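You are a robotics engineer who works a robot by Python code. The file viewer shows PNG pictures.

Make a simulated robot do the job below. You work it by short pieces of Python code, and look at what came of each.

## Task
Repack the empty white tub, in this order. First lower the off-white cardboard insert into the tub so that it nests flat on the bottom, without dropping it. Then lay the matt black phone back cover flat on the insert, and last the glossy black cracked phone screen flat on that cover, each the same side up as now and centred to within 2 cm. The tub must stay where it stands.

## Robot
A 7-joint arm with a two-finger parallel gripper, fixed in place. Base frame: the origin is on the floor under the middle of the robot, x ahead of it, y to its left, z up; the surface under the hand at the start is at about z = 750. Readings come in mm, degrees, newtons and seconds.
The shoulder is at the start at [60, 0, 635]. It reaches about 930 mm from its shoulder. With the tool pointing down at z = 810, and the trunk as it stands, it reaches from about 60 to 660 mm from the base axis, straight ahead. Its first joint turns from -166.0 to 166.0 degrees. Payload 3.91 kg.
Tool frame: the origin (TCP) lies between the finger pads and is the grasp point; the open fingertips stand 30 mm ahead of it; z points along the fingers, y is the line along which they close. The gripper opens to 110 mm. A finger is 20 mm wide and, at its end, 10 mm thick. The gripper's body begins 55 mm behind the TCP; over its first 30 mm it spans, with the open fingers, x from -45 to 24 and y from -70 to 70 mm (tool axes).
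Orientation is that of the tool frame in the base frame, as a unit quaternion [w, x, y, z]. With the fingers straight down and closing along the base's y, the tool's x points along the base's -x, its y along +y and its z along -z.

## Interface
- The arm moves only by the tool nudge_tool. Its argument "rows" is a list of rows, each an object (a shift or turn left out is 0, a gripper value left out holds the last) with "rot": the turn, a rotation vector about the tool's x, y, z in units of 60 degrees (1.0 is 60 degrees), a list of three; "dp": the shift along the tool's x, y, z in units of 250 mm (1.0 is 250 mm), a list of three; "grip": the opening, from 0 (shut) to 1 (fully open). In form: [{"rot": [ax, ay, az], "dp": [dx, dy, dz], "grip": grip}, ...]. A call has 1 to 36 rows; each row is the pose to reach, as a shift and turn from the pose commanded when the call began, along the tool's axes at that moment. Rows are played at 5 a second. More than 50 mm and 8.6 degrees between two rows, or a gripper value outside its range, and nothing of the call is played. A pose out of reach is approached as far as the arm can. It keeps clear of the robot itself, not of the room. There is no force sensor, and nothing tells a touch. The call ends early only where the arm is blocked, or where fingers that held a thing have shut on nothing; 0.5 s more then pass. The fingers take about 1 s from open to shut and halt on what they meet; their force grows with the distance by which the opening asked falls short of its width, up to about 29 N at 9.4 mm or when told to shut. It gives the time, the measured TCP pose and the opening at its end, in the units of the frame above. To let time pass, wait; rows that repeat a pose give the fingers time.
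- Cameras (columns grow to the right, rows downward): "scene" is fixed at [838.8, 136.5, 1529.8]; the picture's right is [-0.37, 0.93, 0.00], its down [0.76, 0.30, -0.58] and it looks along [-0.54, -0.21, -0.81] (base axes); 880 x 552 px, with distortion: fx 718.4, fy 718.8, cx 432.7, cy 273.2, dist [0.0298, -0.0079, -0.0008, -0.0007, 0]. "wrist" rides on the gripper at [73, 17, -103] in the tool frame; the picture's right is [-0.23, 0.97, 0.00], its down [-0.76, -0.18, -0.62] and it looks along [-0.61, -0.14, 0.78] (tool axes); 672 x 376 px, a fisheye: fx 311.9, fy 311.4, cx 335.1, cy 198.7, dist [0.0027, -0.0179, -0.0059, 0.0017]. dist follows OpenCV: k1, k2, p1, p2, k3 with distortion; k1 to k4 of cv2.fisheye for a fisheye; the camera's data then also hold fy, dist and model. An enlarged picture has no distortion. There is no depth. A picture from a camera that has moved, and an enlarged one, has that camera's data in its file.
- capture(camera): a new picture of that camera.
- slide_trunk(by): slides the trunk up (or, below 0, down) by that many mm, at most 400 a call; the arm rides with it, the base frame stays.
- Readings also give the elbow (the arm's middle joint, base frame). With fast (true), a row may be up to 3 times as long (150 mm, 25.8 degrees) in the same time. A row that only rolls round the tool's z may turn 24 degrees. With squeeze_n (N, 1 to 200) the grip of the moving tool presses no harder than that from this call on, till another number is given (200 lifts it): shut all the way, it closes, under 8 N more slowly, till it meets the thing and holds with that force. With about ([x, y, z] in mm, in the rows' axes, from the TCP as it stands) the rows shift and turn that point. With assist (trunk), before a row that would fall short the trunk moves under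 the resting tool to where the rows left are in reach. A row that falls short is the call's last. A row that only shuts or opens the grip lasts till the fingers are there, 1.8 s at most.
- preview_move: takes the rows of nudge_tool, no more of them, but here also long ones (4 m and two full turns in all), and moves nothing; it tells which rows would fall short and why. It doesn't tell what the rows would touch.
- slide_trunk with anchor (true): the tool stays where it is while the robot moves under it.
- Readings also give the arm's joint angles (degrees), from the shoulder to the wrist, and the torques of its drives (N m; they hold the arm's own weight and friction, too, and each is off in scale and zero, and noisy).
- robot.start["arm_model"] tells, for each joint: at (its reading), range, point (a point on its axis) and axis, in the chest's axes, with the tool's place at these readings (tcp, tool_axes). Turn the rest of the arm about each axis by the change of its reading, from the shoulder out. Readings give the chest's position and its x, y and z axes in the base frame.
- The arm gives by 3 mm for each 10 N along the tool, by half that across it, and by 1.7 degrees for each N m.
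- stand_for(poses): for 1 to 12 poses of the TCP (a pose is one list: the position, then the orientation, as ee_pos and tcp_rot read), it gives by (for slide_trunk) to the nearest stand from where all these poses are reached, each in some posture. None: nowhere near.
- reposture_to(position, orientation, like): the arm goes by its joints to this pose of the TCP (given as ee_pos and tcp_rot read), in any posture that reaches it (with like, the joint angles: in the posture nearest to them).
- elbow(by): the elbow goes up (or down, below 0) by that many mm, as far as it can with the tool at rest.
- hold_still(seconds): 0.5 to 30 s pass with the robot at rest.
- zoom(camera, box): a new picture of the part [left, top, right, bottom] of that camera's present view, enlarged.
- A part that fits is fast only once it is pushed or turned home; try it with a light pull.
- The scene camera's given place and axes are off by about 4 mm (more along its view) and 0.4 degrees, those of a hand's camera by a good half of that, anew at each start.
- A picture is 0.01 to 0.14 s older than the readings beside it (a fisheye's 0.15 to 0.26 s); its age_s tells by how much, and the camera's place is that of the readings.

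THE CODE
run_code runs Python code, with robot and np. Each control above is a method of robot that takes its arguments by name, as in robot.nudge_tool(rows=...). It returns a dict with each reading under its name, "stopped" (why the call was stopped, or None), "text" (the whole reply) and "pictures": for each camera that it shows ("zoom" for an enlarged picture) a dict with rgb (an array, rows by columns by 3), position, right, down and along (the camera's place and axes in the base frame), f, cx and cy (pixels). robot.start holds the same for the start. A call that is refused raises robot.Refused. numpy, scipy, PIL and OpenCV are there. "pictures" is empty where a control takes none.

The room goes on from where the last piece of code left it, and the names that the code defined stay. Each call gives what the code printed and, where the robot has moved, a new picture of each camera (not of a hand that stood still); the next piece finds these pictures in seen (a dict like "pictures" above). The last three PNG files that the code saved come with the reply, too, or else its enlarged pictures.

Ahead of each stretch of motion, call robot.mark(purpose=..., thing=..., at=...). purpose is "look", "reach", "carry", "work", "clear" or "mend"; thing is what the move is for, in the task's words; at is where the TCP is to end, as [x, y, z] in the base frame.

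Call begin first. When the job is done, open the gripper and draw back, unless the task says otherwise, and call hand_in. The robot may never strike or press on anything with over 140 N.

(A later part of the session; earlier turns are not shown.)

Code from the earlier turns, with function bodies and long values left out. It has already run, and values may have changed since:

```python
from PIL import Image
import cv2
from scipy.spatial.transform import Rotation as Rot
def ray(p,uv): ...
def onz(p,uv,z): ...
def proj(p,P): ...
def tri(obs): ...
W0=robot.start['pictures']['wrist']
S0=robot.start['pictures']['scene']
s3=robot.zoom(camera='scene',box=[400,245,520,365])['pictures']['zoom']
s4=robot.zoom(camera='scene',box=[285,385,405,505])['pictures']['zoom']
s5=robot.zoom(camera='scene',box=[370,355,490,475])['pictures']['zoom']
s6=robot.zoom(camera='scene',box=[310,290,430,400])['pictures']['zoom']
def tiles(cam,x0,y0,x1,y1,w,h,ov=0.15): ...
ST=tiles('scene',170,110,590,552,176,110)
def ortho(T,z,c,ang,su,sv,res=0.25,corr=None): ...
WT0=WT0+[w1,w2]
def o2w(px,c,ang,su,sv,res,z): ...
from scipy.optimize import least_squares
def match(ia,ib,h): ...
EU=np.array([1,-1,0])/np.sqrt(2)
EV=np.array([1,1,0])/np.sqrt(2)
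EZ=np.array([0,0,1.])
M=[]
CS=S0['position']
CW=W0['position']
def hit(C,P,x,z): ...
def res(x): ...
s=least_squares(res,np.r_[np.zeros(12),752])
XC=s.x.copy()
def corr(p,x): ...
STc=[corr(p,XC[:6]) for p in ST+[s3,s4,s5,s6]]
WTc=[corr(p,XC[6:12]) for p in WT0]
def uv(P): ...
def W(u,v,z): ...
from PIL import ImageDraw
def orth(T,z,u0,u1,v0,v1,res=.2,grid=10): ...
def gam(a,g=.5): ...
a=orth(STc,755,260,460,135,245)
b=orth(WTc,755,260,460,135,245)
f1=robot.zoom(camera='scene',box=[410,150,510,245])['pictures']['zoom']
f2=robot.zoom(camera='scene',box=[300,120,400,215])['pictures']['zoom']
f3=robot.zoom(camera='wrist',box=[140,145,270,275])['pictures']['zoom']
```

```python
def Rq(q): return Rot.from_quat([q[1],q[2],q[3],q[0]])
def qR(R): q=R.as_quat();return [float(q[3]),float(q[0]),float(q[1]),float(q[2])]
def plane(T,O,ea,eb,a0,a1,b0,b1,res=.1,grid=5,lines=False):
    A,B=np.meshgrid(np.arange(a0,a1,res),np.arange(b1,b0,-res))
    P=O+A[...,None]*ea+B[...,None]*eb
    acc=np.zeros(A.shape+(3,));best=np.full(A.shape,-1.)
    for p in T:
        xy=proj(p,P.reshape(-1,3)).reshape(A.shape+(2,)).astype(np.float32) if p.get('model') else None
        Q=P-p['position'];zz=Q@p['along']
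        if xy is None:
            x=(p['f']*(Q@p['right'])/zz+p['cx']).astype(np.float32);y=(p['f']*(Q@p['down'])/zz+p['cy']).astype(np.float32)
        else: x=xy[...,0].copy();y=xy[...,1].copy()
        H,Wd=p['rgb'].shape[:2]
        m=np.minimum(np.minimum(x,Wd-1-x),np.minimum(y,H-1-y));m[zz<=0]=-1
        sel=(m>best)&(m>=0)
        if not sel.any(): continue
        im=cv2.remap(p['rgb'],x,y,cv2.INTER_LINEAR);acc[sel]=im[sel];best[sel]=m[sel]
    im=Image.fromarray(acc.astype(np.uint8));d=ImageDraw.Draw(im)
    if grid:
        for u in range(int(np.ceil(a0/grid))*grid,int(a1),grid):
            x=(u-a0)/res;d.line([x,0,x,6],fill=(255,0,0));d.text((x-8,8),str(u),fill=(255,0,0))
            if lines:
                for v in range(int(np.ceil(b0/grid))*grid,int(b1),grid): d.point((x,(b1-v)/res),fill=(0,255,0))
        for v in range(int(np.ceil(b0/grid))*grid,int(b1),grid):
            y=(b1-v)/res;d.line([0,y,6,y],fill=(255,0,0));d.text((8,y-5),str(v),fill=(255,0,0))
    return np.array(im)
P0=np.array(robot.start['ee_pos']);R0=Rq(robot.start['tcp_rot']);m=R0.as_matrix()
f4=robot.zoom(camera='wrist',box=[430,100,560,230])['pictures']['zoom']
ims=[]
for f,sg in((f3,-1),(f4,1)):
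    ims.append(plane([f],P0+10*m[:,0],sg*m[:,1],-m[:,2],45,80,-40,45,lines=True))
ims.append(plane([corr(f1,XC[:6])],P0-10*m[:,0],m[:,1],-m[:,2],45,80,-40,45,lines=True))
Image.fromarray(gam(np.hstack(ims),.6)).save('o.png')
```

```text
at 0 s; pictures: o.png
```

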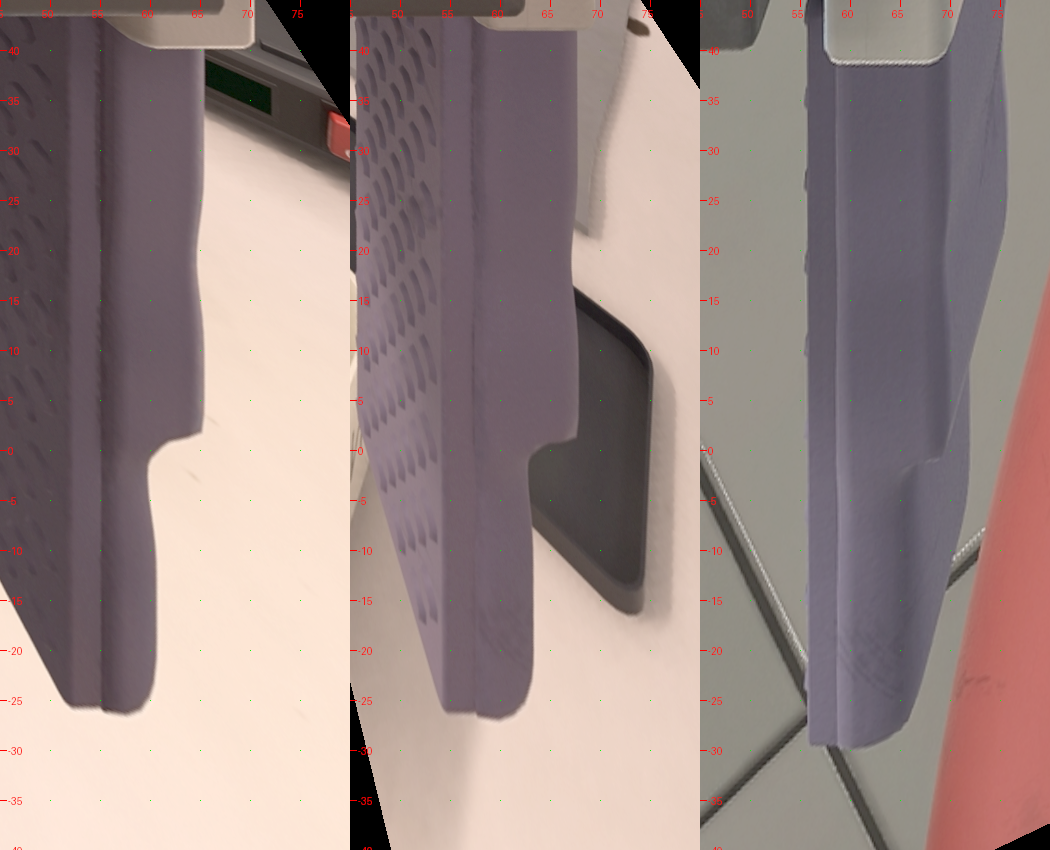

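```python
AM=robot.start['arm_model']
def fk(q,ch=635.):
    T=np.eye(4);pts=[]
    for i in range(7):
        a=np.array(AM['axis'][i]);a=a/np.linalg.norm(a);p=np.array(AM['point'][i])
        pts.append(T[:3,:3]@p+T[:3,3]+[0,0,ch])
        R=Rot.from_rotvec(a*np.radians(q[i]-AM['at'][i])).as_matrix()
        A=np.eye(4);A[:3,:3]=R;A[:3,3]=p-R@p;T=T@A
    return T[:3,:3]@AM['tcp']+T[:3,3]+[0,0,ch],Rot.from_matrix(T[:3,:3]@np.array(AM['tool_axes']).T),np.array(pts)
def Rend(alpha,yaw=0.):
    # fingers point along +u, alpha below horizontal; +y finger is the lower / near one
    a=np.radians(alpha);z=np.cos(a)*EU-np.sin(a)*EZ;x=-EV;y=np.cross(z,x)
    return Rot.from_rotvec([0,0,np.radians(yaw)])*Rot.from_matrix(np.stack([x,y,z],1))
def Rside(alpha,yaw=0.):
    a=np.radians(alpha);z=np.cos(a)*EU-np.sin(a)*EZ;y=EV;x=np.cross(y,z)
    return Rot.from_rotvec([0,0,np.radians(yaw)])*Rot.from_matrix(np.stack([x,y,z],1))
def pl(P,R): return [float(x) for x in P]+qR(R)
poses=[(W(215,275,759),Rend(0,4.7)),(W(242,277,759),Rend(0,4.7)),(W(335,378,830),Rend(20)),(W(415,378,800),Rend(90))]
for ps in (poses[:1],poses[1:2],poses[2:3],poses[3:],poses):
    print(robot.stand_for(poses=[pl(*p) for p in ps])['text'])
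def mkrows(path,Pc,Rc):
    rows=[]
    for P,R,g in path:
        r={'dp':[float(x) for x in Rc.inv().apply(P-Pc)/250],'rot':[float(x) for x in np.degrees((Rc.inv()*R).as_rotvec())/60]}
        if g is not None: r['grip']=float(np.clip(g/110,0,1))
        rows.append(r)
    return rows
print(uv(P0))
path=[(W(260,260,900),Rend(45,4.7),None)]+[(p,r,None) for p,r in poses]
print(robot.preview_move(rows=mkrows(path,P0,R0))['text'])
```

```text
by: -100.0
by: -100.0
by: 0.0
by: 0.0
by: -100.0
[338.42 229.67 984.4 ]
would fall short: row 2, 3 (row 2: joint 4 at its end (1 is at the shoulder); short by 26.0 mm and 8.0 degrees; another posture of the arm reaches the last pose; with assist the robot looks for a place from which the rows are in reach)
at 0 s; pictures: scene, wrist
```

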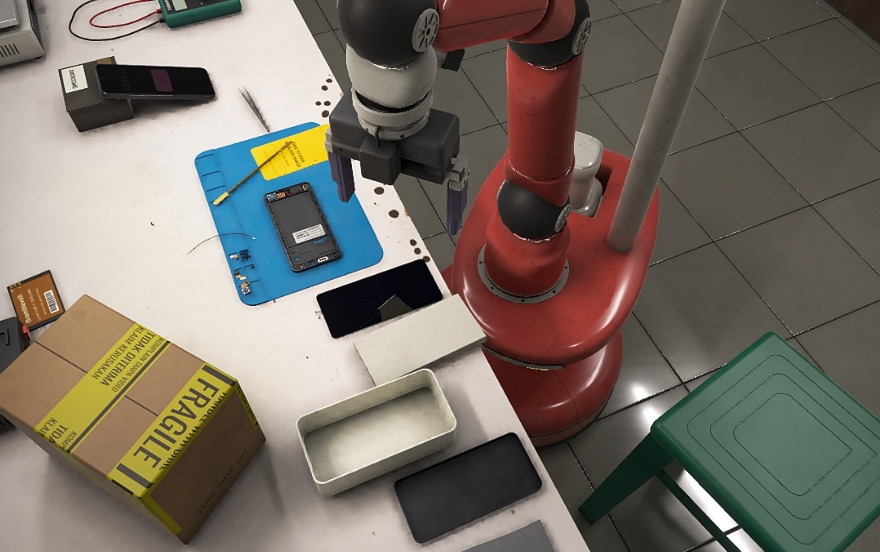

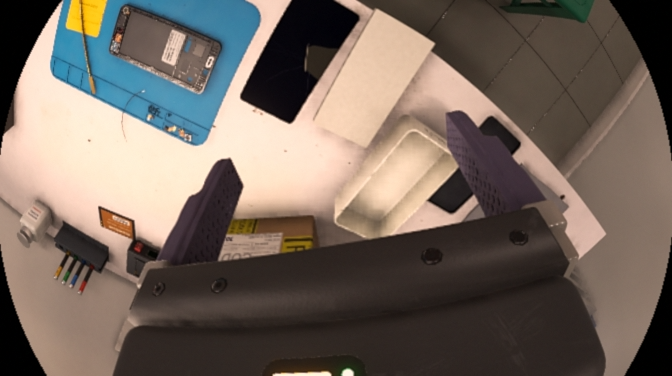

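```python
from scipy.spatial.transform import Slerp
lo=np.array(AM['range'])[:,0];hi=np.array(AM['range'])[:,1]
def ik(P,R,q0,ch):
    def f(q):
        p,r,_=fk(q,ch);return np.r_[p-P,np.degrees((r*R.inv()).as_rotvec())*4,(q-q0)*.05]
    s=least_squares(f,np.clip(q0,lo+.01,hi-.01),bounds=(lo,hi));return s.x,np.linalg.norm(s.fun[:6])
def simpath(keys,q,ch,n=8):
    for (Pa,Ra),(Pb,Rb) in zip(keys[:-1],keys[1:]):
        sl=Slerp([0,1],Rot.concatenate([Ra,Rb]))
        for t in np.linspace(0,1,n+1)[1:]:
            q,e=ik(Pa+(Pb-Pa)*t,sl(t),q,ch)
        pts=fk(q,ch)[2];print(q.round(0),round(e,1),'elbow',uv(pts[3]).round(0),'wrist',uv(pts[5]).round(0))
for ch in (535,505):
    print(ch)
    simpath([(P0+[0,0,ch-635],R0),(W(250,260,830),Rend(45,4.7))]+poses+[(W(400,378,840),Rend(60)),(W(360,460,785),Rside(90)),(W(430,371,800),Rside(90)),(W(300,192,783),Rside(90))],np.array(AM['at']),ch)
```

```text
535
[ -1. -26.  15. 107. -31.  73. -31.] 0.0 elbow [-57. -47. 888.] wrist [106. 248. 975.]
[ 20. -40.  47. 141. -75.  53.  24.] 0.0 elbow [-169.  -29.  839.] wrist [ 11. 258. 759.]
[ 23. -37.  46. 141. -81.  50.  27.] 0.0 elbow [-158.  -12.  849.] wrist [ 38. 260. 759.]
[ 26.  -8.  48. 103. -65.  65.  -1.] 0.0 elbow [  6.  58. 909.] wrist [142. 378. 900.]
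[ 25.  28.  44.  49. -20. 110. -36.] 0.0 elbow [219. 133. 855.] wrist [ 415.  378. 1005.]
[ 26.  11.  43.  68. -34.  88. -33.] 0.0 elbow [129.  99. 897.] wrist [ 298.  378. 1018.]
[  8.  30.  34.  45. -17. 109.  62.] 0.0 elbow [200. 188. 844.] wrist [360. 460. 990.]
[ 21.  27.  33.  46. -15. 110.  49.] 0.0 elbow [216. 143. 854.] wrist [ 430.  371. 1005.]
[ 40. -13.  20.  95.   4.  97.  24.] 0.0 elbow [ -7.  50. 908.] wrist [300. 192. 988.]
505
[ -1. -25.  15. 101. -31.  77. -34.] 0.0 elbow [-50. -41. 861.] wrist [106. 248. 975.]
[ 17. -40.  43. 137. -74.  54.  18.] 0.0 elbow [-162.  -39.  811.] wrist [ 11. 258. 759.]
[ 19. -37.  41. 137. -79.  51.  21.] 0.0 elbow [-152.  -24.  821.] wrist [ 38. 260. 759.]
[ 22.  -8.  45.  98. -64.  68.  -5.] 0.0 elbow [ 11.  57. 880.] wrist [142. 378. 900.]
[  9.  27.  14.  38.  -7. 115. -44.] 2.3 elbow [203. 169. 821.] wrist [ 413.  376. 1004.]
[  2.  11.  13.  59. -27.  91. -40.] 0.0 elbow [117. 123. 865.] wrist [ 298.  378. 1018.]
[ -9.  31.  -3.  33.   2. 115.  52.] 2.6 elbow [178. 224. 806.] wrist [358. 458. 989.]
[  5.  28.  -0.  36.   0. 115.  40.] 4.3 elbow [202. 177. 818.] wrist [ 427.  368. 1003.]
[  9. -11.  -4.  89.  -1. 102.  31.] 0.0 elbow [ 18.  20. 880.] wrist [300. 192. 988.]
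at 0 s; pictures: none, as the robot has not moved
```

```python
O=lambda z:np.array([0,0,z*1.])
r1=[plane(STc,O(796.3),EU,EV,345,370,326,351,.06,5,True),plane(STc,O(796.3),EU,EV,490,515,326,351,.06,5,True),plane(STc,O(754.5),EU,EV,345,370,326,351,.06,5,True)]
r2=[plane(WTc,O(796.3),EU,EV,345,370,326,351,.06,5,True),plane(WTc,O(796.3),EU,EV,490,515,326,351,.06,5,True),plane(WTc,O(754.5),EU,EV,490,515,391,416,.06,5,True)]
Image.fromarray(np.vstack([np.hstack(r1),np.hstack(r2)])).save('o.png')
def prof(T,z,c,ang,half=6,wid=15,res=.05):
    a=np.radians(ang);ea=np.cos(a)*EU+np.sin(a)*EV;eb=-np.sin(a)*EU+np.cos(a)*EV
    im=plane(T,W(c[0],c[1],z),ea,eb,-half,half,-wid,wid,res,0).astype(float).mean(0)
    from scipy.ndimage import gaussian_filter1d as gf
    from scipy.signal import find_peaks
    d=gf(im,3,axis=0,order=1);g=np.linalg.norm(d,axis=1)
    pk,_=find_peaks(g,height=g.max()*.15)
    return [(round(-half+i*res,2),round(float(d[i].sum()),1)) for i in pk]
for n,T in(('S',STc),('W',WTc)):
    print(n,'tub near 350',prof(T,796.3,(350,360),0))
    print(n,'tub far 510',prof(T,796.3,(510,360),0))
    print(n,'tub 331 a',prof(T,796.3,(380,331),90));print(n,'tub 331 b',prof(T,796.3,(470,331),90))
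    print(n,'tub 411 a',prof(T,796.3,(380,411),90));print(n,'tub 411 b',prof(T,796.3,(460,411),90))
    print(n,'ins near',prof(T,766.3,(266.65,269.75),4.7))
    print(n,'ins far',prof(T,766.3,(412.55,281.75),4.7))
    print(n,'ins +v',prof(T,766.3,(300.2,308),94.7))
    print(n,'ins -v',prof(T,766.3,(342.45,240.5),94.7))
    print(n,'edge',prof(T,752.2,(273,335),0),prof(T,752.2,(273,200),0))
```

```text
S tub near 350 [(np.float64(-1.15), 19.6), (np.float64(0.05), -3.1), (np.float64(0.5), -7.8)]
S tub far 510 [(np.float64(-2.0), 15.5), (np.float64(-0.85), 7.6), (np.float64(-0.55), 9.4), (np.float64(0.65), -13.6)]
S tub 331 a [(np.float64(-1.35), -8.1), (np.float64(-0.8), 52.4), (np.float64(0.5), -19.0), (np.float64(1.15), -13.8)]
S tub 331 b [(np.float64(-0.7), 9.0), (np.float64(0.65), -20.5), (np.float64(1.25), -16.0)]
S tub 411 a [(np.float64(-0.75), 13.8), (np.float64(0.6), -21.4), (np.float64(1.2), -27.7)]
S tub 411 b [(np.float64(0.7), -23.0), (np.float64(1.3), -19.8)]
S ins near [(np.float64(-5.35), 8.1), (np.float64(-3.6), -9.9), (np.float64(-2.95), -11.6), (np.float64(-0.05), 32.2)]
S ins far [(np.float64(0.2), -13.8), (np.float64(0.85), -2.5), (np.float64(2.25), 9.5)]
S ins +v [(np.float64(0.1), -16.1)]
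S ins -v [(np.float64(-5.6), 4.3), (np.float64(-4.25), 6.3), (np.float64(-2.85), 4.4), (np.float64(-1.7), 3.3), (np.float64(-0.1), 11.0), (np.float64(0.4), -1.9)]
S edge [(np.float64(0.15), 46.6)] [(np.float64(0.45), 43.2)]
W tub near 350 [(np.float64(-5.7), 2.5), (np.float64(-4.95), 2.4), (np.float64(-1.2), 10.2), (np.float64(0.35), -13.6)]
W tub far 510 [(np.float64(-1.1), 7.1), (np.float64(-0.4), 4.4), (np.float64(0.85), -21.8)]
W tub 331 a [(np.float64(-1.1), 8.3), (np.float64(0.65), -12.8)]
W tub 331 b [(np.float64(1.05), -30.0)]
W tub 411 a [(np.float64(-1.15), 5.4), (np.float64(1.05), -26.5)]
W tub 411 b [(np.float64(-1.1), 2.6), (np.float64(0.9), -7.0)]
W ins near [(np.float64(-0.3), 23.9)]
W ins far [(np.float64(0.0), -6.5)]
W ins +v [(np.float64(0.0), -14.6)]
W ins -v [(np.float64(-2.15), -9.5), (np.float64(-0.4), 14.2)]
W edge [(np.float64(0.0), 29.7)] [(np.float64(0.2), 31.1)]
at 0 s; pictures: o.png
```

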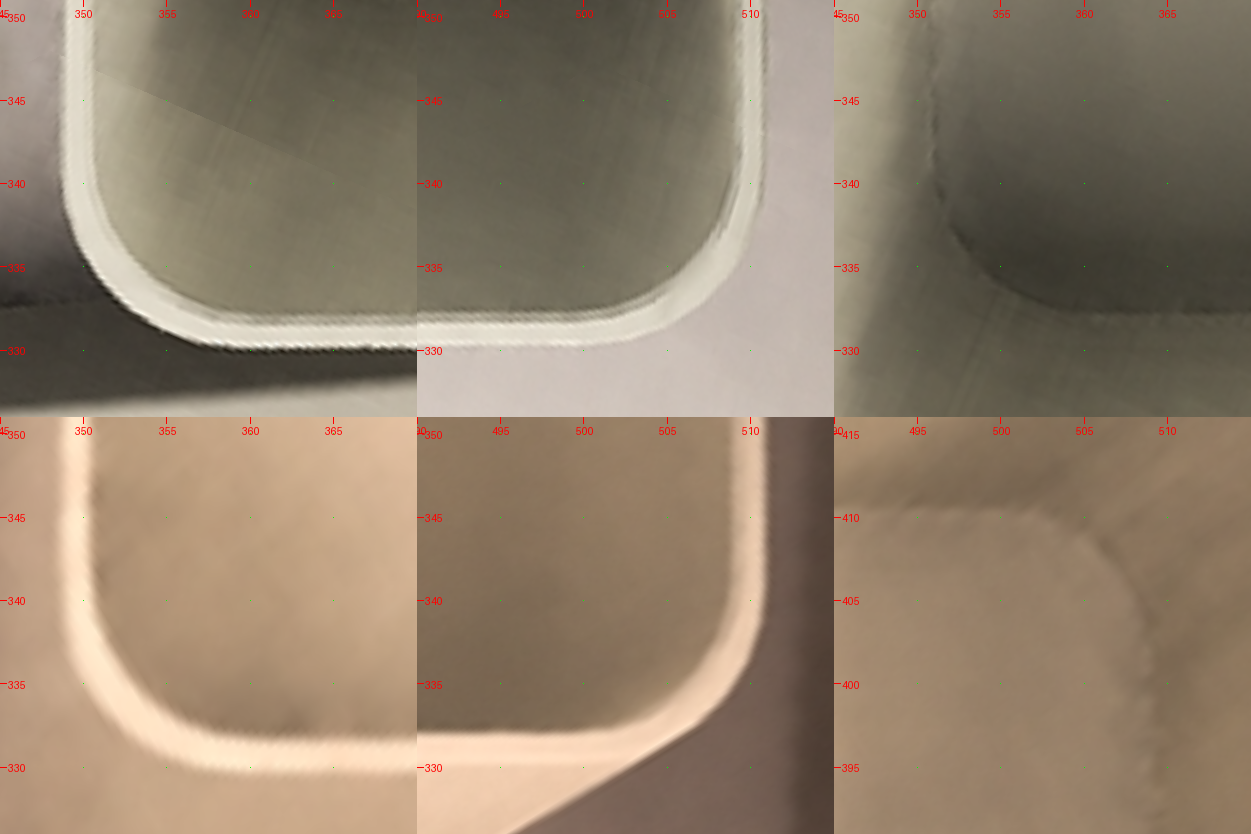

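```python
CMD=[P0.copy(),R0,110.];LOG=[]
from scipy.interpolate import BSpline
def ease(t): return 0.5-0.5*np.cos(np.pi*t)
def plan(ctrl,R1,n,g1=None,rwin=(0,1),gwin=(0,1)):
    """smooth B-spline through control polygon from the commanded pose"""
    C=np.array([CMD[0]]+list(ctrl));k=min(2,len(C)-1)
    kn=np.r_[np.zeros(k),np.linspace(0,1,len(C)-k+1),np.ones(k)]
    D=BSpline(kn,C,k)(np.linspace(0,1,400));L=np.r_[0,np.cumsum(np.linalg.norm(np.diff(D,axis=0),axis=1))]+np.arange(400)*1e-9
    sl=Slerp([0,1],Rot.concatenate([CMD[1],R1]));out=[]
    for t in np.linspace(0,1,n+1)[1:]:
        P=np.array([np.interp(ease(t)*L[-1],L,D[:,i]) for i in range(3)])
        w=lambda win:float(np.clip((t-win[0])/(win[1]-win[0]),0,1))
        out.append((P,sl(ease(w(rwin))),None if g1 is None else CMD[2]+(g1-CMD[2])*w(gwin)))
    return out
def check(path):
    Ps=np.array([CMD[0]]+[p[0] for p in path]);Rs=[CMD[1]]+[p[1] for p in path]
    print('max step',np.linalg.norm(np.diff(Ps,axis=0),axis=1).max().round(1),max(np.degrees((a.inv()*b).magnitude()) for a,b in zip(Rs,Rs[1:])))
    t=robot.preview_move(rows=mkrows(path,CMD[0],CMD[1]))['text'];print(t);return 'short' not in t or 'no row' in t.lower()
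def go(path,**kw):
    global LAST
    r=robot.nudge_tool(rows=mkrows(path,CMD[0],CMD[1]),**kw);LAST=r;LOG.append(r)
    CMD[0],CMD[1]=path[-1][0].copy(),path[-1][1]
    for p in path:
        if p[2] is not None: CMD[2]=p[2]
    P=np.array(r['ee_pos']);R=Rq(r['tcp_rot'])
    print('stopped',r['stopped'],'t',r['time'],'tcp uv',uv(P),'tip uv',uv(P+R.apply([0,0,30])),'err',uv(P-CMD[0]),'rot err',uv(np.degrees((R*CMD[1].inv()).as_rotvec())),'open',r['opening'])
    print(r['joint angles'],r['joint torques'],r['chest position'])
    return r
def tcp(T,R): return T-R.apply([0,0,30])
Rg=Rside(77,4.7);dI=Rot.from_rotvec([0,0,np.radians(4.7)]).apply(EU)
Tg=W(266.5,269.7,766.3)+10.2*dI-2.95*EZ
Ppre=tcp(Tg,Rg)+[0,0,35]
path=plan([Ppre+[0,0,60],Ppre],Rg,11,92,rwin=(0,.95))
check(path)
```

```text
max step 25.4 6.300237067411632
every row is in reach
at 0 s; pictures: scene, wrist
```

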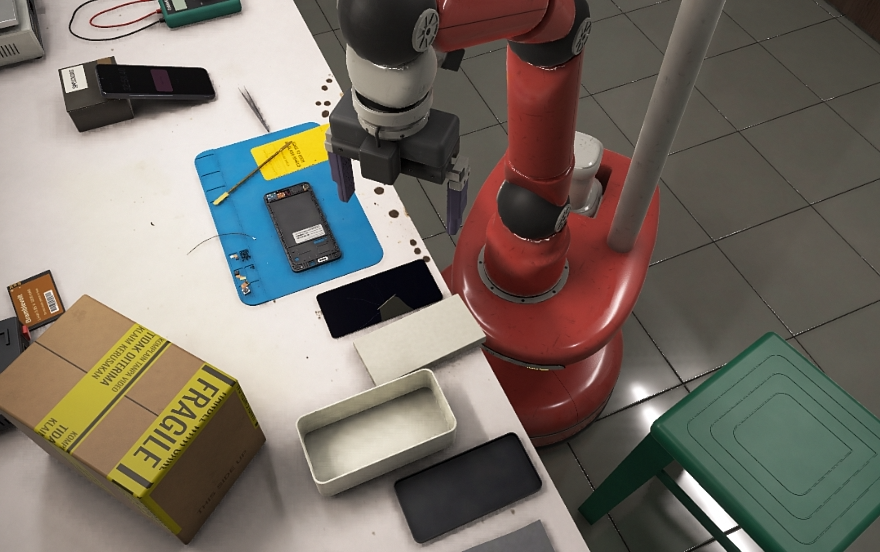

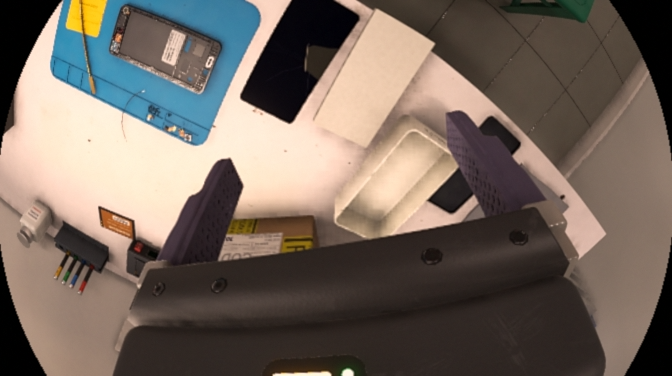

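```python
robot.mark(purpose='reach',thing='off-white cardboard insert',at=[float(x) for x in tcp(Tg,Rg)])
r=go(path)
def wtiles(x0=110,y0=0,x1=600,y1=270,w=112): return tiles('wrist',x0,y0,x1,y1,w,w,0.3)
WT1=wtiles(60,0,620,290);r1_=robot.capture(camera='wrist');print(r1_['text'])
ST1=tiles('scene',380,210,556,380,176,110)
a=orth(WT1,752.2,240,540,100,520,.5,20);b=orth(STc,752.2,240,540,100,520,.5,20)
Image.fromarray(np.hstack([a,b])).save('o.png')
```

```text
stopped None t 3.5 tcp uv [268.06 269.34 827.6 ] tip uv [274.72 269.87 798.35] err [-1.88 -0.65  0.02] rot err [-0.08  0.13  0.14] open 91.2
[10.5, -15.6, 12.2, 107.9, -5.4, 77.7, 42.4] [0.23, -4.82, 0.02, -8.66, -0.04, -0.19, 0.0] [-0.3, 0.0, 634.7]
taken
at 4 s; pictures: scene, wrist, o.png
```

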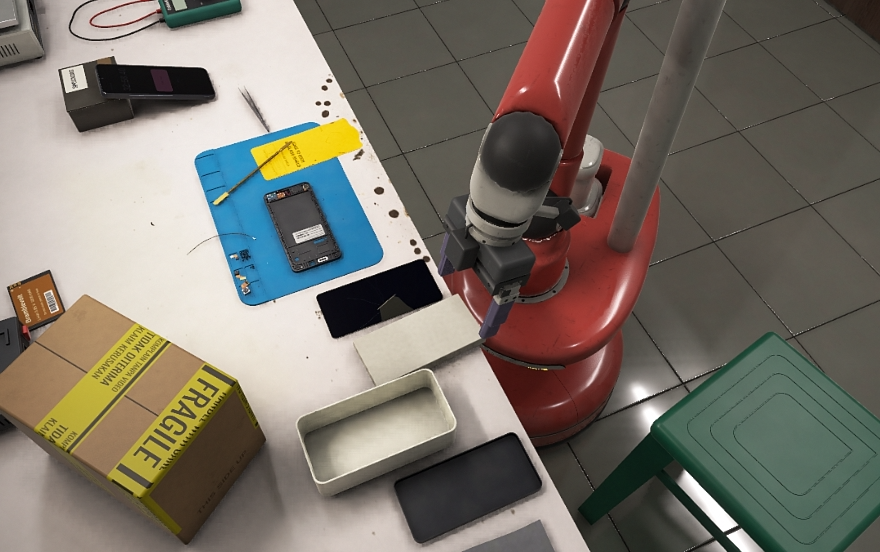

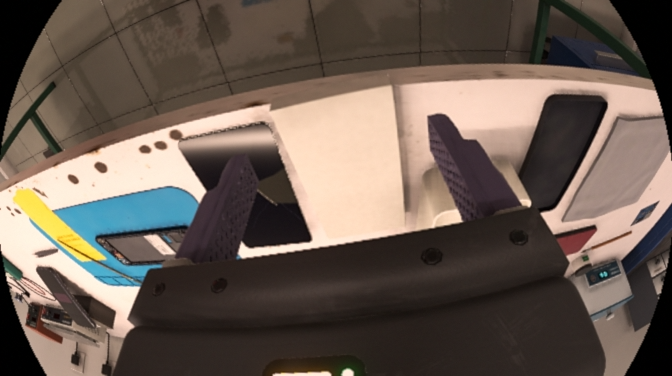

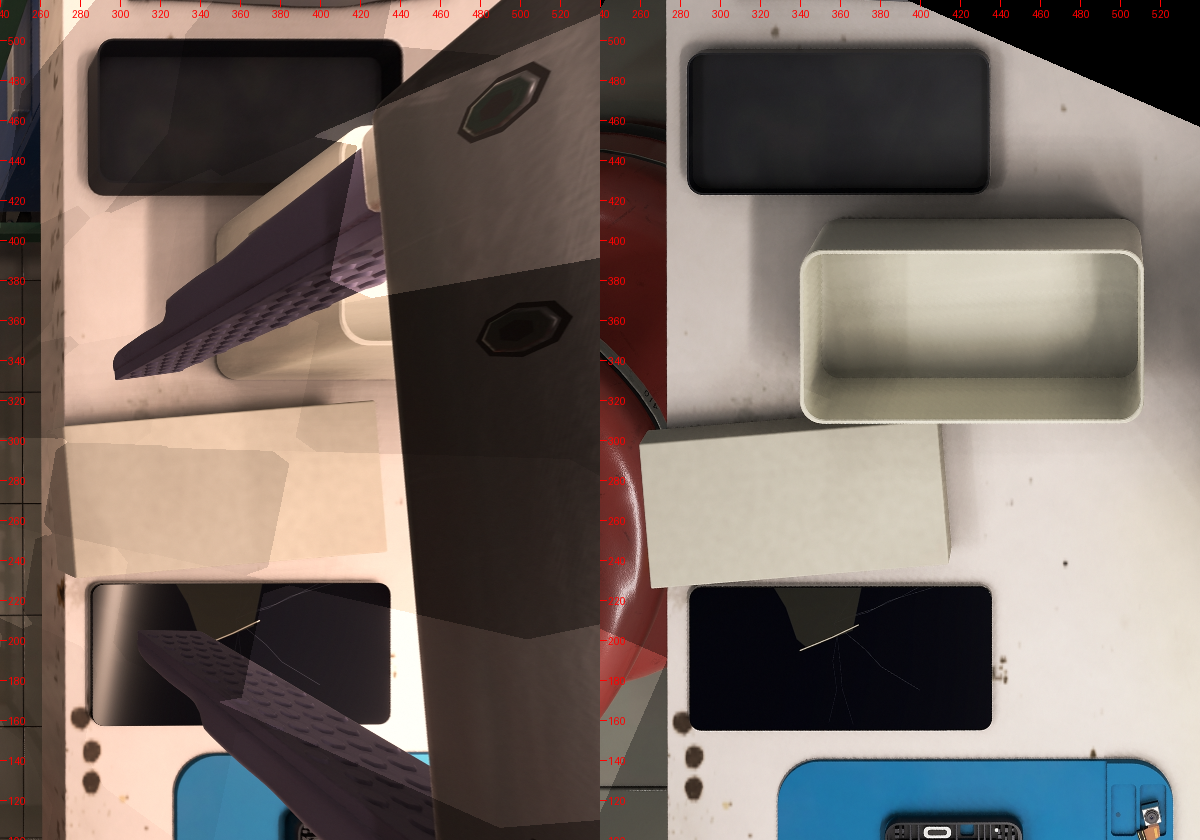

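```python
r1=LAST;P1=np.array(r1['ee_pos']);R1=Rq(r1['tcp_rot'])
def padview(T,P,R,op,sg,res=.08):
    m=R.as_matrix()
    return gam(plane(T,P+sg*op/2*m[:,1],-m[:,0],-m[:,2],-18,18,-38,-5,res,5,True),.6)
ims=[[padview([f3],P0,R0,110,-1),padview([f4],P0,R0,110,1),padview([corr(f2,XC[:6])],P0,R0,110,-1)],
     [padview(WT1,P1,R1,91.2,-1),padview(WT1,P1,R1,91.2,1),padview([corr(p,XC[:6]) for p in ST1],P1,R1,91.2,-1)]]
Image.fromarray(np.vstack([np.hstack(i) for i in ims])).save('o.png')
```

```text
at 4 s; pictures: o.png
```

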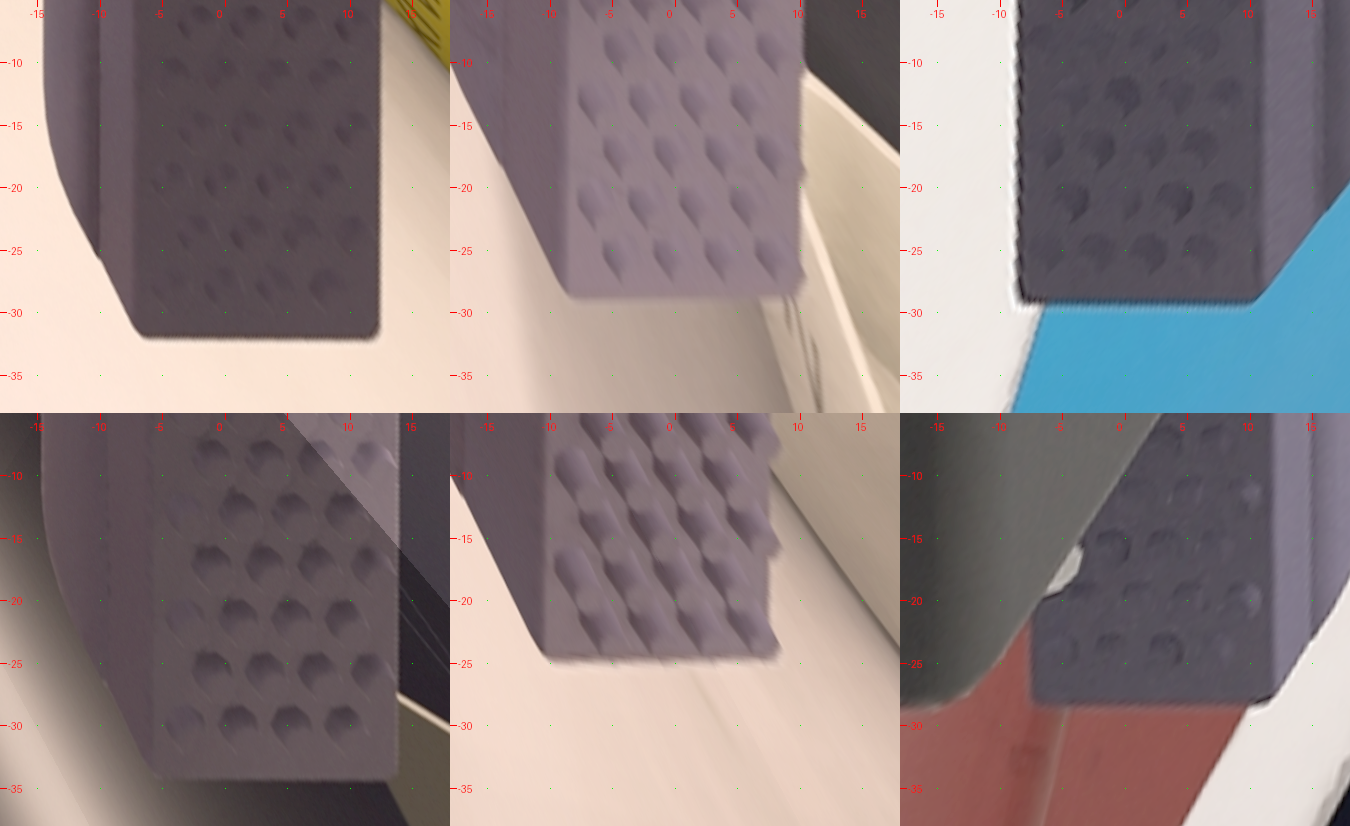

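```python
VIEWS={0:dict(P=P0,R=R0,op=110.,cam=W0),1:dict(P=P1,R=R1,op=91.2,cam=WT1[0])}
unit=lambda v:v/np.linalg.norm(v)
LM=[hit(CS,A,XC[:6],XC[12]) for A,B,h in M];LH=[h for A,B,h in M]
OBS=[]  # (camera 'S' or view id, landmark index, nominal ray, sigma)
for i,(A,B,h) in enumerate(M):
    OBS.append(('S',i,unit(A-CS)))
    if i!=7: OBS.append((0,i,unit(B-CW)))
RSinv=Rot.from_rotvec(np.radians(XC[3:6])).inv()
def addlm(u,v,h):
    X=W(u,v,XC[12]);LM.append(X);LH.append(h);OBS.append(('S',len(LM)-1,RSinv.apply(unit(X-STc[0]['position']))))
addlm(327,504.5,30);addlm(324,326,22);addlm(317,120,1)
def seeLM(vid,T,ids=None,thr=.85,rng=5):
    for i,(X,h) in enumerate(zip(LM,LH)):
        if h<5 or i==7 or (ids is not None and i not in ids): continue
        ia=ortho(STc,XC[12],X,-45,24,24,.1);ib=ortho(T,XC[12],X,-45,h*.2+2*rng,h*.2+2*rng,.1)
        d,mx=match(ia,ib,h);B=X+d[0]*.1*EU-d[1]*.1*EV
        ok=mx>thr and np.abs(d).max()<rng*10-2
        print(i,uv(X).round(0),d,round(mx,2),ok)
        if ok: OBS.append((vid,i,unit(B-T[0]['position'])))
seeLM(1,WT1);seeLM(0,WT0,[12],rng=6)
FO=[]
def addf(cam,vid,sg,pts,sc=XC[:6]):
    V=VIEWS[vid];m=V['R'].as_matrix()
    for (a,b),sx in zip(pts,(1,-1)):
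        X=V['P']+sg*V['op']/2*m[:,1]-a*m[:,0]-b*m[:,2]
        d=Rot.from_rotvec(np.radians(sc[3:6])).inv().apply(unit(X-CS-sc[:3])) if cam=='S' else unit(X-V['cam']['position'])
        FO.append((cam,vid,sg,sx,d))
addf('W',0,-1,[(-7.2,-32),(12.5,-32.2)]);addf('W',0,1,[(-8.6,-28.8),(10.2,-28.8)]);addf('S',0,-1,[(-8.6,-29.3),(10.7,-29.3)])
addf('W',1,-1,[(-5.8,-34.2),(13.9,-34.4)]);addf('W',1,1,[(-10.6,-24.7),(7.5,-24.7)]);addf('S',1,-1,[(-7.6,-28.3),(11.8,-28.3)])
rv=lambda x:Rot.from_rotvec(np.radians(x))
def BA():
    ids=sorted(VIEWS);nv=len(ids);nl=len(LM)
    def unpack(x):
        return x[:6],x[6:12],x[12],x[13:15],{k:x[15+8*j:23+8*j] for j,k in enumerate(ids)},x[15+8*nv:].reshape(-1,2)
    def wcam(V,w,e):
        Rv=rv(e[3:6]);C=V['P']+e[:3]+Rv.apply(V['cam']['position']-V['P']+V['R'].apply(w[:3]))
        return C,Rv*rv(V['R'].apply(w[3:6]))
    def f(x):
        sx,w,z,fg,E,Lm=unpack(x);r=[]
        cams={k:wcam(VIEWS[k],w,E[k]) for k in ids};cams['S']=(CS+sx[:3],rv(sx[3:6]))
        for c,i,d in OBS:
            C,R=cams[c];X=np.r_[Lm[i],z];r+=list(np.cross(R.apply(d),X-C)/.15)
        for c,k,sg,s_,d in FO:
            V=VIEWS[k];e=E[k];C,R=cams['S' if c=='S' else k]
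            X=V['P']+e[:3]+(rv(e[3:6])*V['R']).apply([s_*fg[0],sg*(V['op']+e[6])/2+e[7],fg[1]])
            r+=list(np.cross(R.apply(d),X-C)/.2)
        r+=[sx[:3]@S0['right']/2.5,sx[:3]@S0['down']/2.5,sx[:3]@S0['along']/5]+list(sx[3:6]/.25)+list(w[:3]/2)+list(w[3:]/.16)+[(fg[0]-9.7)/.3,(fg[1]-29.8)/.4]
        for k in ids: r+=list(E[k]/[.3,.3,.3,.06,.06,.06,.5,.5])
        r+=list(((Lm-np.array(LM)[:,:2])/50).ravel())
        return np.array(r)
    s=least_squares(f,np.r_[XC[:6],np.zeros(6),752,9.7,29.8,np.zeros(8*nv),np.array(LM)[:,:2].ravel()],loss='soft_l1',f_scale=2)
    sx,w,z,fg,E,Lm=unpack(s.x);sd=np.sqrt(np.diag(np.linalg.inv(s.jac.T@s.jac)))
    print('scene',sx,'wrist',w,'z',z,'+-',sd[12],'finger',fg,'rms',np.sqrt(np.mean(s.fun**2)),np.abs(s.fun).max())
    for k in ids: print(k,E[k])
    return sx,w,z,E
SX,WX,ZT,EE=BA()
```

```text
0 [472. 239. 752.] [25  2] 0.18 False
1 [292.  69. 752.] [-14 -43] 1.0 True
2 [295.  20. 752.] [-14 -50] 0.98 False
3 [472. 466. 752.] [-42   3] 0.51 False
4 [443. 185. 752.] [-49 -22] 0.65 False
5 [487. 143. 752.] [ 50 -44] 0.47 False
6 [287. 142. 752.] [-13 -27] 1.0 True
8 [281. 159. 752.] [-11 -24] 0.98 True
9 [454. 279. 752.] [-27 -50] 0.33 False
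10 [285. 352. 752.] [-15  13] 0.88 True
11 [327. 504. 752.] [-26  50] 0.64 False
12 [324. 326. 752.] [-22   9] 0.97 True
12 [324. 326. 752.] [-31 -60] 0.91 False
scene [ 1.17  0.63 -2.49 -0.21 -0.19  0.03] wrist [ 2.92 -0.65 -2.2  -0.07 -0.07  0.09] z 749.7632888955794 +- 0.595617751628197 finger [ 9.69 29.96] rms 0.4986473242688827 1.8964017768259238
0 [-0.12  0.36 -0.21 -0.01 -0.01 -0.03  0.86 -0.07]
1 [ 0.1  -0.38  0.24  0.02 -0.02  0.03  0.95  0.53]
at 4 s; pictures: none, as the robot has not moved
```

```python
def wx(V,e=None):
    e=np.zeros(8) if e is None else e
    Rv=rv(e[3:6]);C=V['P']+e[:3]+Rv.apply(V['cam']['position']-V['P']+V['R'].apply(WX[:3]))
    return np.r_[C-V['cam']['position'],np.degrees((Rv*rv(V['R'].apply(WX[3:6]))).as_rotvec())]
def seeLM2(vid,T,ids=None,thr=.85,rng=2.5):
    x=wx(VIEWS[vid],EE.get(vid));Tc=[corr(p,x) for p in T];Sc=[corr(p,SX) for p in ST]
    have={i for c,i,d in OBS if c==vid}
    for c,i,d in list(OBS):
        h=LH[i]
        if c!='S' or h<5 or i in have or (ids is not None and i not in ids): continue
        X=hit(CS,CS+d,SX,ZT)
        ia=ortho(Sc,ZT,X,-45,24,24,.1);ib=ortho(Tc,ZT,X,-45,h*.2+2*rng,h*.2+2*rng,.1)
        dd,mx=match(ia,ib,h);B=X+dd[0]*.1*EU-dd[1]*.1*EV
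        ok=mx>thr and np.abs(dd).max()<rng*10-2
        if ok: print(i,uv(X).round(0),dd,round(mx,2));OBS.append((vid,i,rv(x[3:]).inv().apply(unit(B-Tc[0]['position']))))
seeLM2(1,WT1);seeLM2(0,WT0,[12])
SX,WX,ZT,EE=BA()
Sc=[corr(p,SX) for p in ST+[s3,s4,s5,s6]];W0c=[corr(p,wx(VIEWS[0],EE[0])) for p in WT0];W1c=[corr(p,wx(VIEWS[1],EE[1])) for p in WT1]
def pf(*a,**k): return [(float(x),y) for x,y in prof(*a,**k)]
for n,T in(('S',Sc),('W0',W0c),('W1',W1c)):
    print(n,'tub near 348',pf(T,794,(348,348),0,4,6))
    print(n,'tub far 510',pf(T,794,(510,360),0,4))
    print(n,'tub 331 a',pf(T,794,(370,331),90,4,8),pf(T,794,(470,331),90,4))
    print(n,'tub 411 a',pf(T,794,(380,411),90,4),pf(T,794,(460,411),90,4))
    print(n,'ins near',pf(T,764,(265.65,269.75),4.7,3))
    print(n,'ins far',pf(T,764,(411.55,281.75),4.7,3))
    print(n,'ins +v',pf(T,764,(300.2,308),94.7,3),pf(T,764,(379.93,314.55),94.7,3))
    print(n,'ins -v',pf(T,764,(342.45,240.5),94.7,3))
    print(n,'edge',pf(T,ZT,(272,335),0,3),pf(T,ZT,(272,200),0,3))
Image.fromarray(np.vstack([orth(T,764,250,430,225,325,.25) for T in (Sc,W0c,W1c)])).save('o.png')
```

```text
2 [294.  18. 750.] [ 0 -6] 1.0
7 [286. 125. 750.] [1 2] 1.0
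12 [323. 326. 750.] [-1  1] 0.9
scene [ 0.99  0.76 -2.59 -0.21 -0.19  0.04] wrist [ 2.9  -0.53 -2.14 -0.04 -0.07  0.1 ] z 749.7861540728454 +- 0.5957147672167474 finger [ 9.69 29.96] rms 0.5100566945710988 1.9291197700811573
0 [-0.15  0.34 -0.21  0.01 -0.02 -0.02  0.85 -0.05]
1 [ 0.13 -0.36  0.24  0.01 -0.    0.02  0.96  0.54]
S tub near 348 [(0.05, 16.3), (1.2, -4.0), (1.7, -10.3)]
S tub far 510 [(-2.0, 16.0), (-0.85, 7.5), (-0.5, 9.3), (0.65, -13.4)]
S tub 331 a [(-3.4, -12.7), (-1.4, 56.4), (-0.05, -18.5), (0.55, -14.7)] [(-1.4, 9.0), (-0.05, -20.5), (0.55, -15.9)]
S tub 411 a [(-0.95, 13.6), (0.45, -21.4), (1.0, -27.5)] [(0.45, -23.2), (1.05, -19.9)]
S ins near [(-0.4, 31.9)]
S ins far [(0.55, -13.8), (1.25, -2.5), (2.6, 9.6)]
S ins +v [(-0.35, -16.0)] [(-0.95, -9.1), (0.25, 9.1), (1.85, -6.0), (2.45, -5.7)]
S ins -v [(-2.55, 3.0), (-0.95, 10.6), (-0.4, -1.9)]
S edge [(-0.05, 46.9)] [(0.1, 43.2)]
W0 tub near 348 [(-3.65, 2.3), (0.15, 9.5), (1.8, -14.7)]
W0 tub far 510 [(-1.05, 7.0), (-0.35, 4.4), (0.9, -21.8)]
W0 tub 331 a [(-1.7, 9.1), (0.25, -14.7)] [(0.4, -29.9)]
W0 tub 411 a [(-1.2, 5.3), (1.0, -26.5)] [(-1.35, 2.6), (0.7, -7.0)]
W0 ins near [(-0.55, 23.8)]
W0 ins far [(0.45, -6.6)]
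W0 ins +v [(-0.4, -14.5)] [(-0.45, -17.0)]
W0 ins -v [(-2.8, -6.7), (-1.2, 14.1)]
W0 edge [(-0.1, 29.7)] [(-0.05, 30.9)]
W1 tub near 348 [(-3.3, 1.0), (-1.95, 1.1), (-1.3, 1.1), (-0.3, 3.7), (0.7, 6.6), (1.8, -1.5), (2.7, 1.8), (3.15, 1.7), (3.6, 1.9)]
W1 tub far 510 [(-3.8, 0.0), (-1.9, 0.1), (-0.9, 0.1), (-0.15, 0.1), (0.2, 0.1), (1.25, 0.1), (1.7, 0.1), (2.4, 0.1), (2.9, 0.1)]
W1 tub 331 a [(-1.7, 4.5), (-1.1, -1.1), (0.05, -7.2)] [(-3.7, 0.1), (-2.8, 0.1), (-2.35, -0.1), (-1.85, 0.1), (-1.4, 0.1), (-1.0, -0.0), (-0.7, 0.1), (-0.45, -0.0), (0.1, 0.1), (0.4, -0.0), (0.95, 0.1), (1.35, 0.1), (1.7, -0.0), (1.95, 0.1), (2.45, -0.0), (2.85, -0.0), (3.55, 0.1)]
W1 tub 411 a [(-3.35, -0.2), (-2.5, -0.2), (-1.1, 0.2), (-0.45, 0.3), (0.3, -0.0), (1.0, 0.1), (1.7, 0.1), (2.25, 0.1), (2.75, 0.1), (3.3, 0.1)] [(-3.8, 0.0), (-3.2, 0.1), (-2.7, 0.0), (-2.2, 0.1), (-1.9, -0.0), (-1.55, -0.1), (-0.8, -0.1), (0.2, -0.1), (0.6, 0.0), (1.2, 0.0), (1.8, -0.2), (2.75, -0.1), (3.4, -0.0), (3.8, 0.0)]
W1 ins near [(-0.8, 4.5), (-0.05, 10.7)]
W1 ins far [(0.15, 3.3)]
W1 ins +v [(-0.55, -26.1)] [(-0.75, -17.9)]
W1 ins -v [(-2.15, -0.4), (-1.3, -1.9), (-0.95, 1.8), (-0.5, -0.9)]
W1 edge [(-0.25, 15.1)] [(0.05, 20.4)]
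at 4 s; pictures: o.png
```

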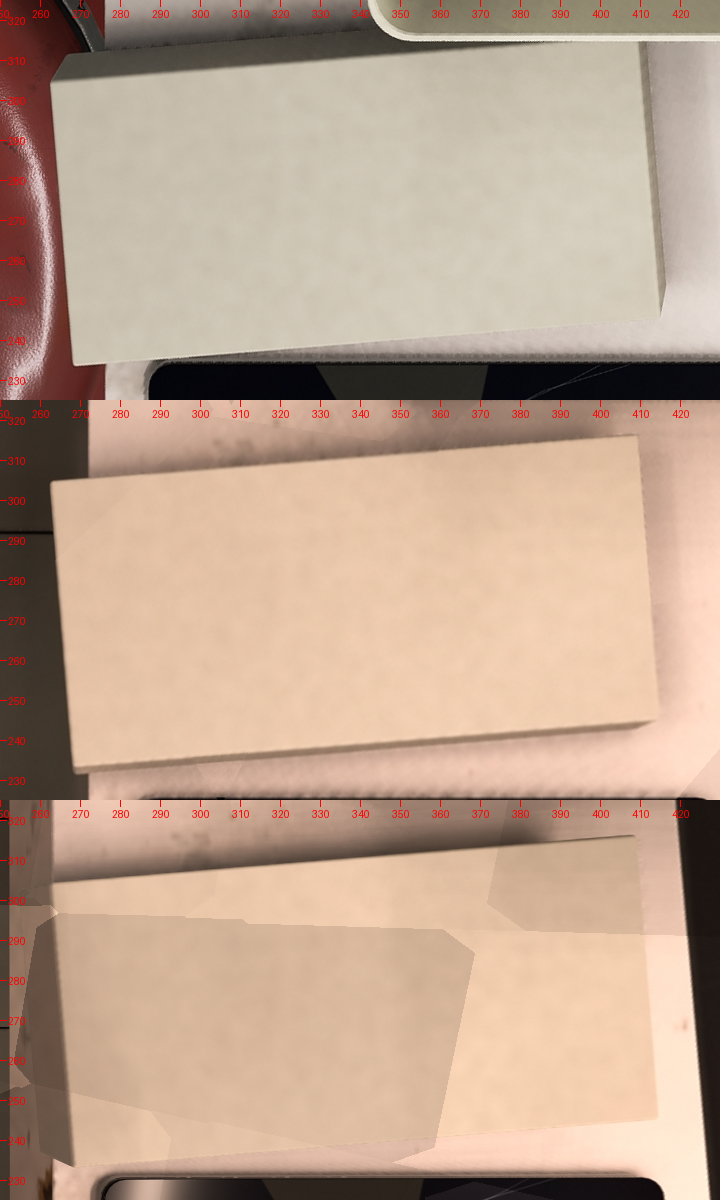

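```python
CMD[0]=CMD[0]+W(-1.8,-0.7,0.1)   # commanded pose as the readings show it
CMD[1]=rv(W(-.08,.13,.14))*CMD[1]
NI=W(265.2,269.1,763.9)
Tg=NI+9.7*dI-3.2*EZ
r=go(plan([tcp(Tg,Rg)],Rg,6,82,gwin=(0,.5)))
WT2=wtiles(200,50,520,250)
VIEWS[2]=dict(P=np.array(r['ee_pos']),R=Rq(r['tcp_rot']),op=r['opening'],cam=WT2[0])
za=robot.zoom(camera='scene',box=[425,290,525,375])['pictures']['zoom']
zb=robot.zoom(camera='wrist',box=[230,80,460,240])['pictures']['zoom']
Image.fromarray(za['rgb']).save('a.png');Image.fromarray(zb['rgb']).save('b.png')
dV=np.cross(EZ,dI)
Image.fromarray(gam(plane([corr(za,SX)],NI*[1,1,0]+41*dV,dI,EZ,-15,45,740,790,.08,5,True),.7)).save('o.png')
```

```text
stopped None t 5.1 tcp uv [268.91 267.64 792.2 ] tip uv [275.7  268.29 762.99] err [ 0.77 -1.7   2.27] rot err [ 0.18 -0.13  0.06] open 82.1
[10.5, -15.9, 12.3, 114.2, -5.6, 71.4, 43.2] [-0.13, -5.32, -0.02, -9.17, -0.02, -0.16, 0.02] [-0.4, 0.8, 634.7]
at 5 s; pictures: scene, wrist, a.png, b.png, o.png
```

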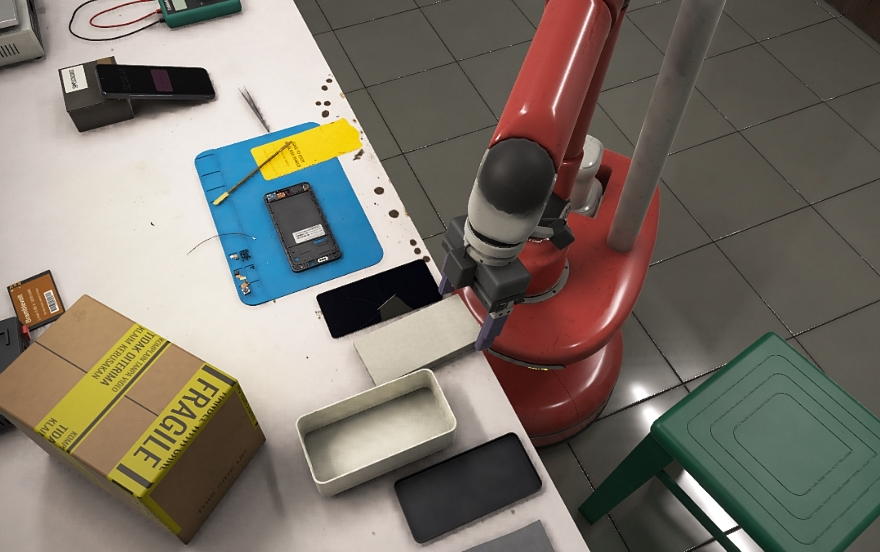

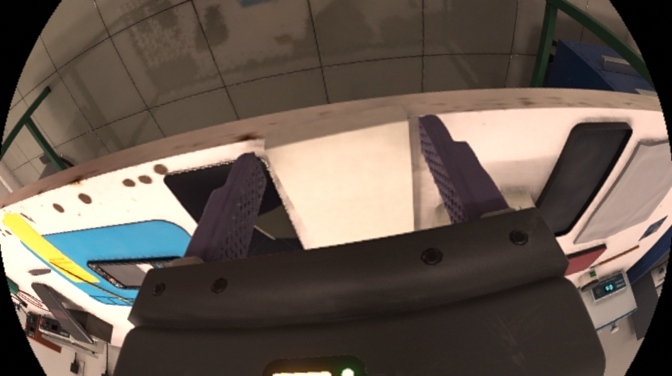

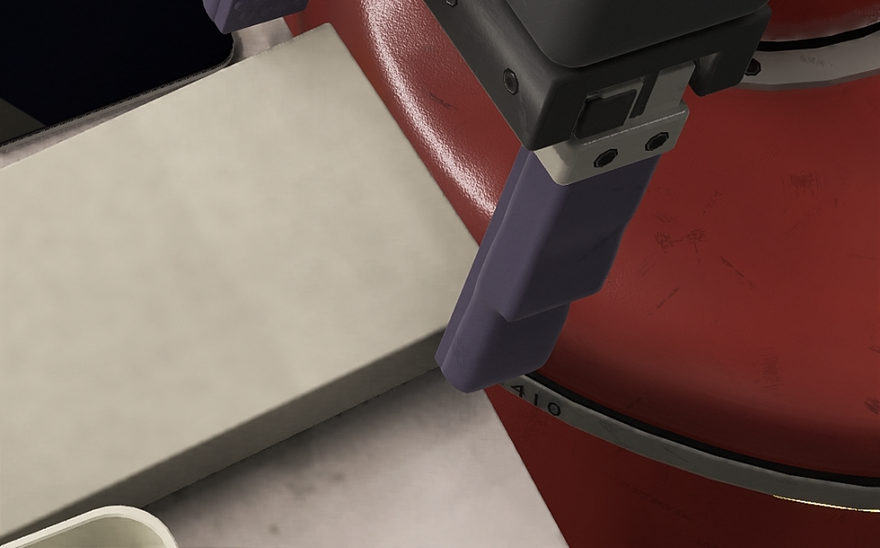

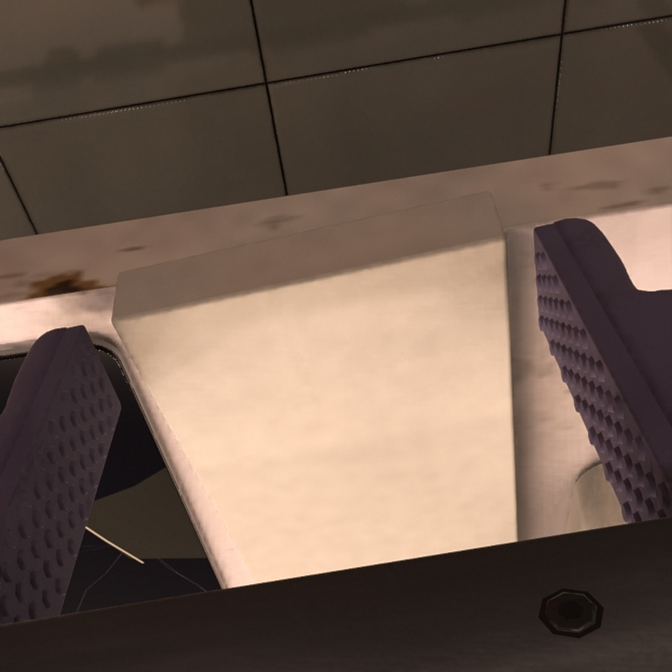

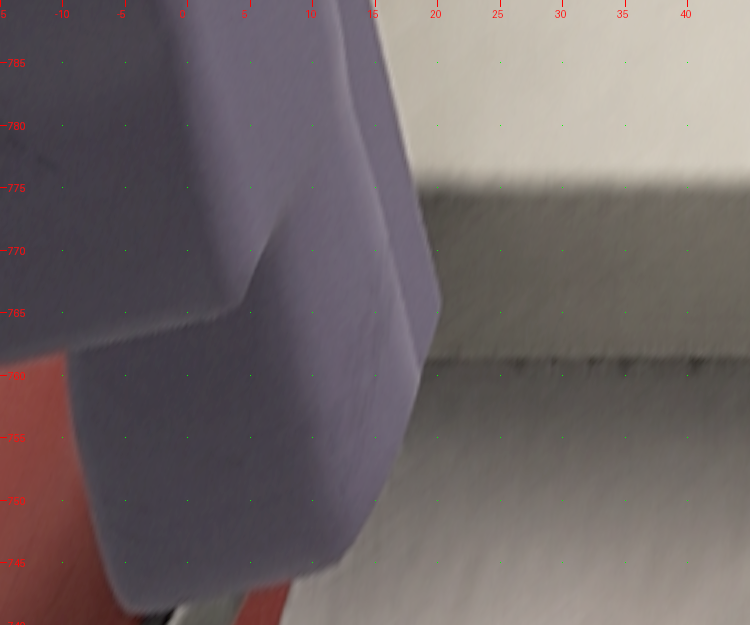

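```python
def locate(vid,T,extra=[],rng=4,thr=.85,verbose=False):
    V=VIEWS[vid];x=wx(V);Tc=[corr(p,x) for p in T];ob=[]
    for c,i,d in OBS:
        h=LH[i]
        if c!='S' or h<5: continue
        X=hit(CS,CS+d,SX,ZT)
        ia=ortho(Sc,ZT,X,-45,24,24,.1);ib=ortho(Tc,ZT,X,-45,h*.2+2*rng,h*.2+2*rng,.1)
        dd,mx=match(ia,ib,h);B=X+dd[0]*.1*EU-dd[1]*.1*EV
        if mx>thr and np.abs(dd).max()<rng*10-2:
            ob.append((X,unit(B-Tc[0]['position'])))
            if verbose: print(i,uv(X).round(0),dd,round(mx,2))
    for p,px,X in extra: ob.append((X,ray(corr(p,x),px)[0]))
    C=Tc[0]['position']
    def f(e):
        R=rv(e[3:]);C2=V['P']+e[:3]+R.apply(C-V['P'])
        return np.r_[np.concatenate([np.cross(R.apply(d),X-C2)/.2 for X,d in ob]),e[:3]/1.,e[3:]/.1]
    s=least_squares(f,np.zeros(6),loss='soft_l1',f_scale=2);e=s.x
    P=V['P']+e[:3];R=rv(e[3:])*V['R']
    print(len(ob),'pts; reading off by',uv(e[:3]),uv(e[3:]),'rms',np.sqrt(np.mean(s.fun**2)).round(2),'tip',uv(P+R.apply([0,0,30])))
    EE[vid]=np.r_[e,0,0];return P,R
ex=[(zb,(112,322),NI-35.65*dV),(zb,(506,238),NI+35.65*dV),(zb,(120,273),NI-35.65*dV-14*EZ),(zb,(491,191),NI+35.65*dV-14*EZ)]
locate(2,WT2,ex,verbose=True);print(uv(Tg))
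print(robot.capture(camera='scene').keys())
```

```text
10 [284. 352. 750.] [-5 13] 0.87
5 pts; reading off by [-0.7   0.4   1.47] [-0.04  0.01  0.05] rms 0.56 tip [275.   268.68 764.46]
[274.87 269.89 760.7 ]
dict_keys(['stopped', 'text', 'taken', 'pictures'])
at 5 s; pictures: none, as the robot has not moved
```

```python
WT2=wtiles(30,40,640,270)
print(uv(WT2[0]['position']),uv(VIEWS[2]['cam']['position']))
locate(2,WT2,ex,rng=6,verbose=True)
locate(2,WT2,[],rng=6)
W2c=[corr(p,wx(VIEWS[2])) for p in WT2]
Image.fromarray(np.hstack([orth(W2c,ZT,240,400,100,520,.4,20),orth(Sc,ZT,240,400,100,520,.4,20)])).save('o.png')
for p,px,X in ex: print(px,proj(corr(p,wx(VIEWS[2])),X))
```

```text
[174.66 276.34 875.  ] [174.66 276.34 875.  ]
1 [291.  67. 750.] [-24 -41] 0.99
6 [286. 140. 750.] [-18 -19] 1.0
7 [286. 125. 750.] [-18 -23] 1.0
8 [280. 157. 750.] [-16 -15] 0.98
8 pts; reading off by [-0.7   0.58  1.58] [-0.27 -0.06  0.15] rms 0.79 tip [275.03 268.75 764.57]
4 pts; reading off by [-0.17  0.43  1.98] [-0.12 -0.01  0.01] rms 0.7 tip [275.54 268.67 764.96]
(112, 322) [[112.96 325.35]]
(506, 238) [[510.98 239.09]]
(120, 273) [[119.27 275.32]]
(491, 191) [[494.16 190.83]]
at 5 s; pictures: o.png
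```

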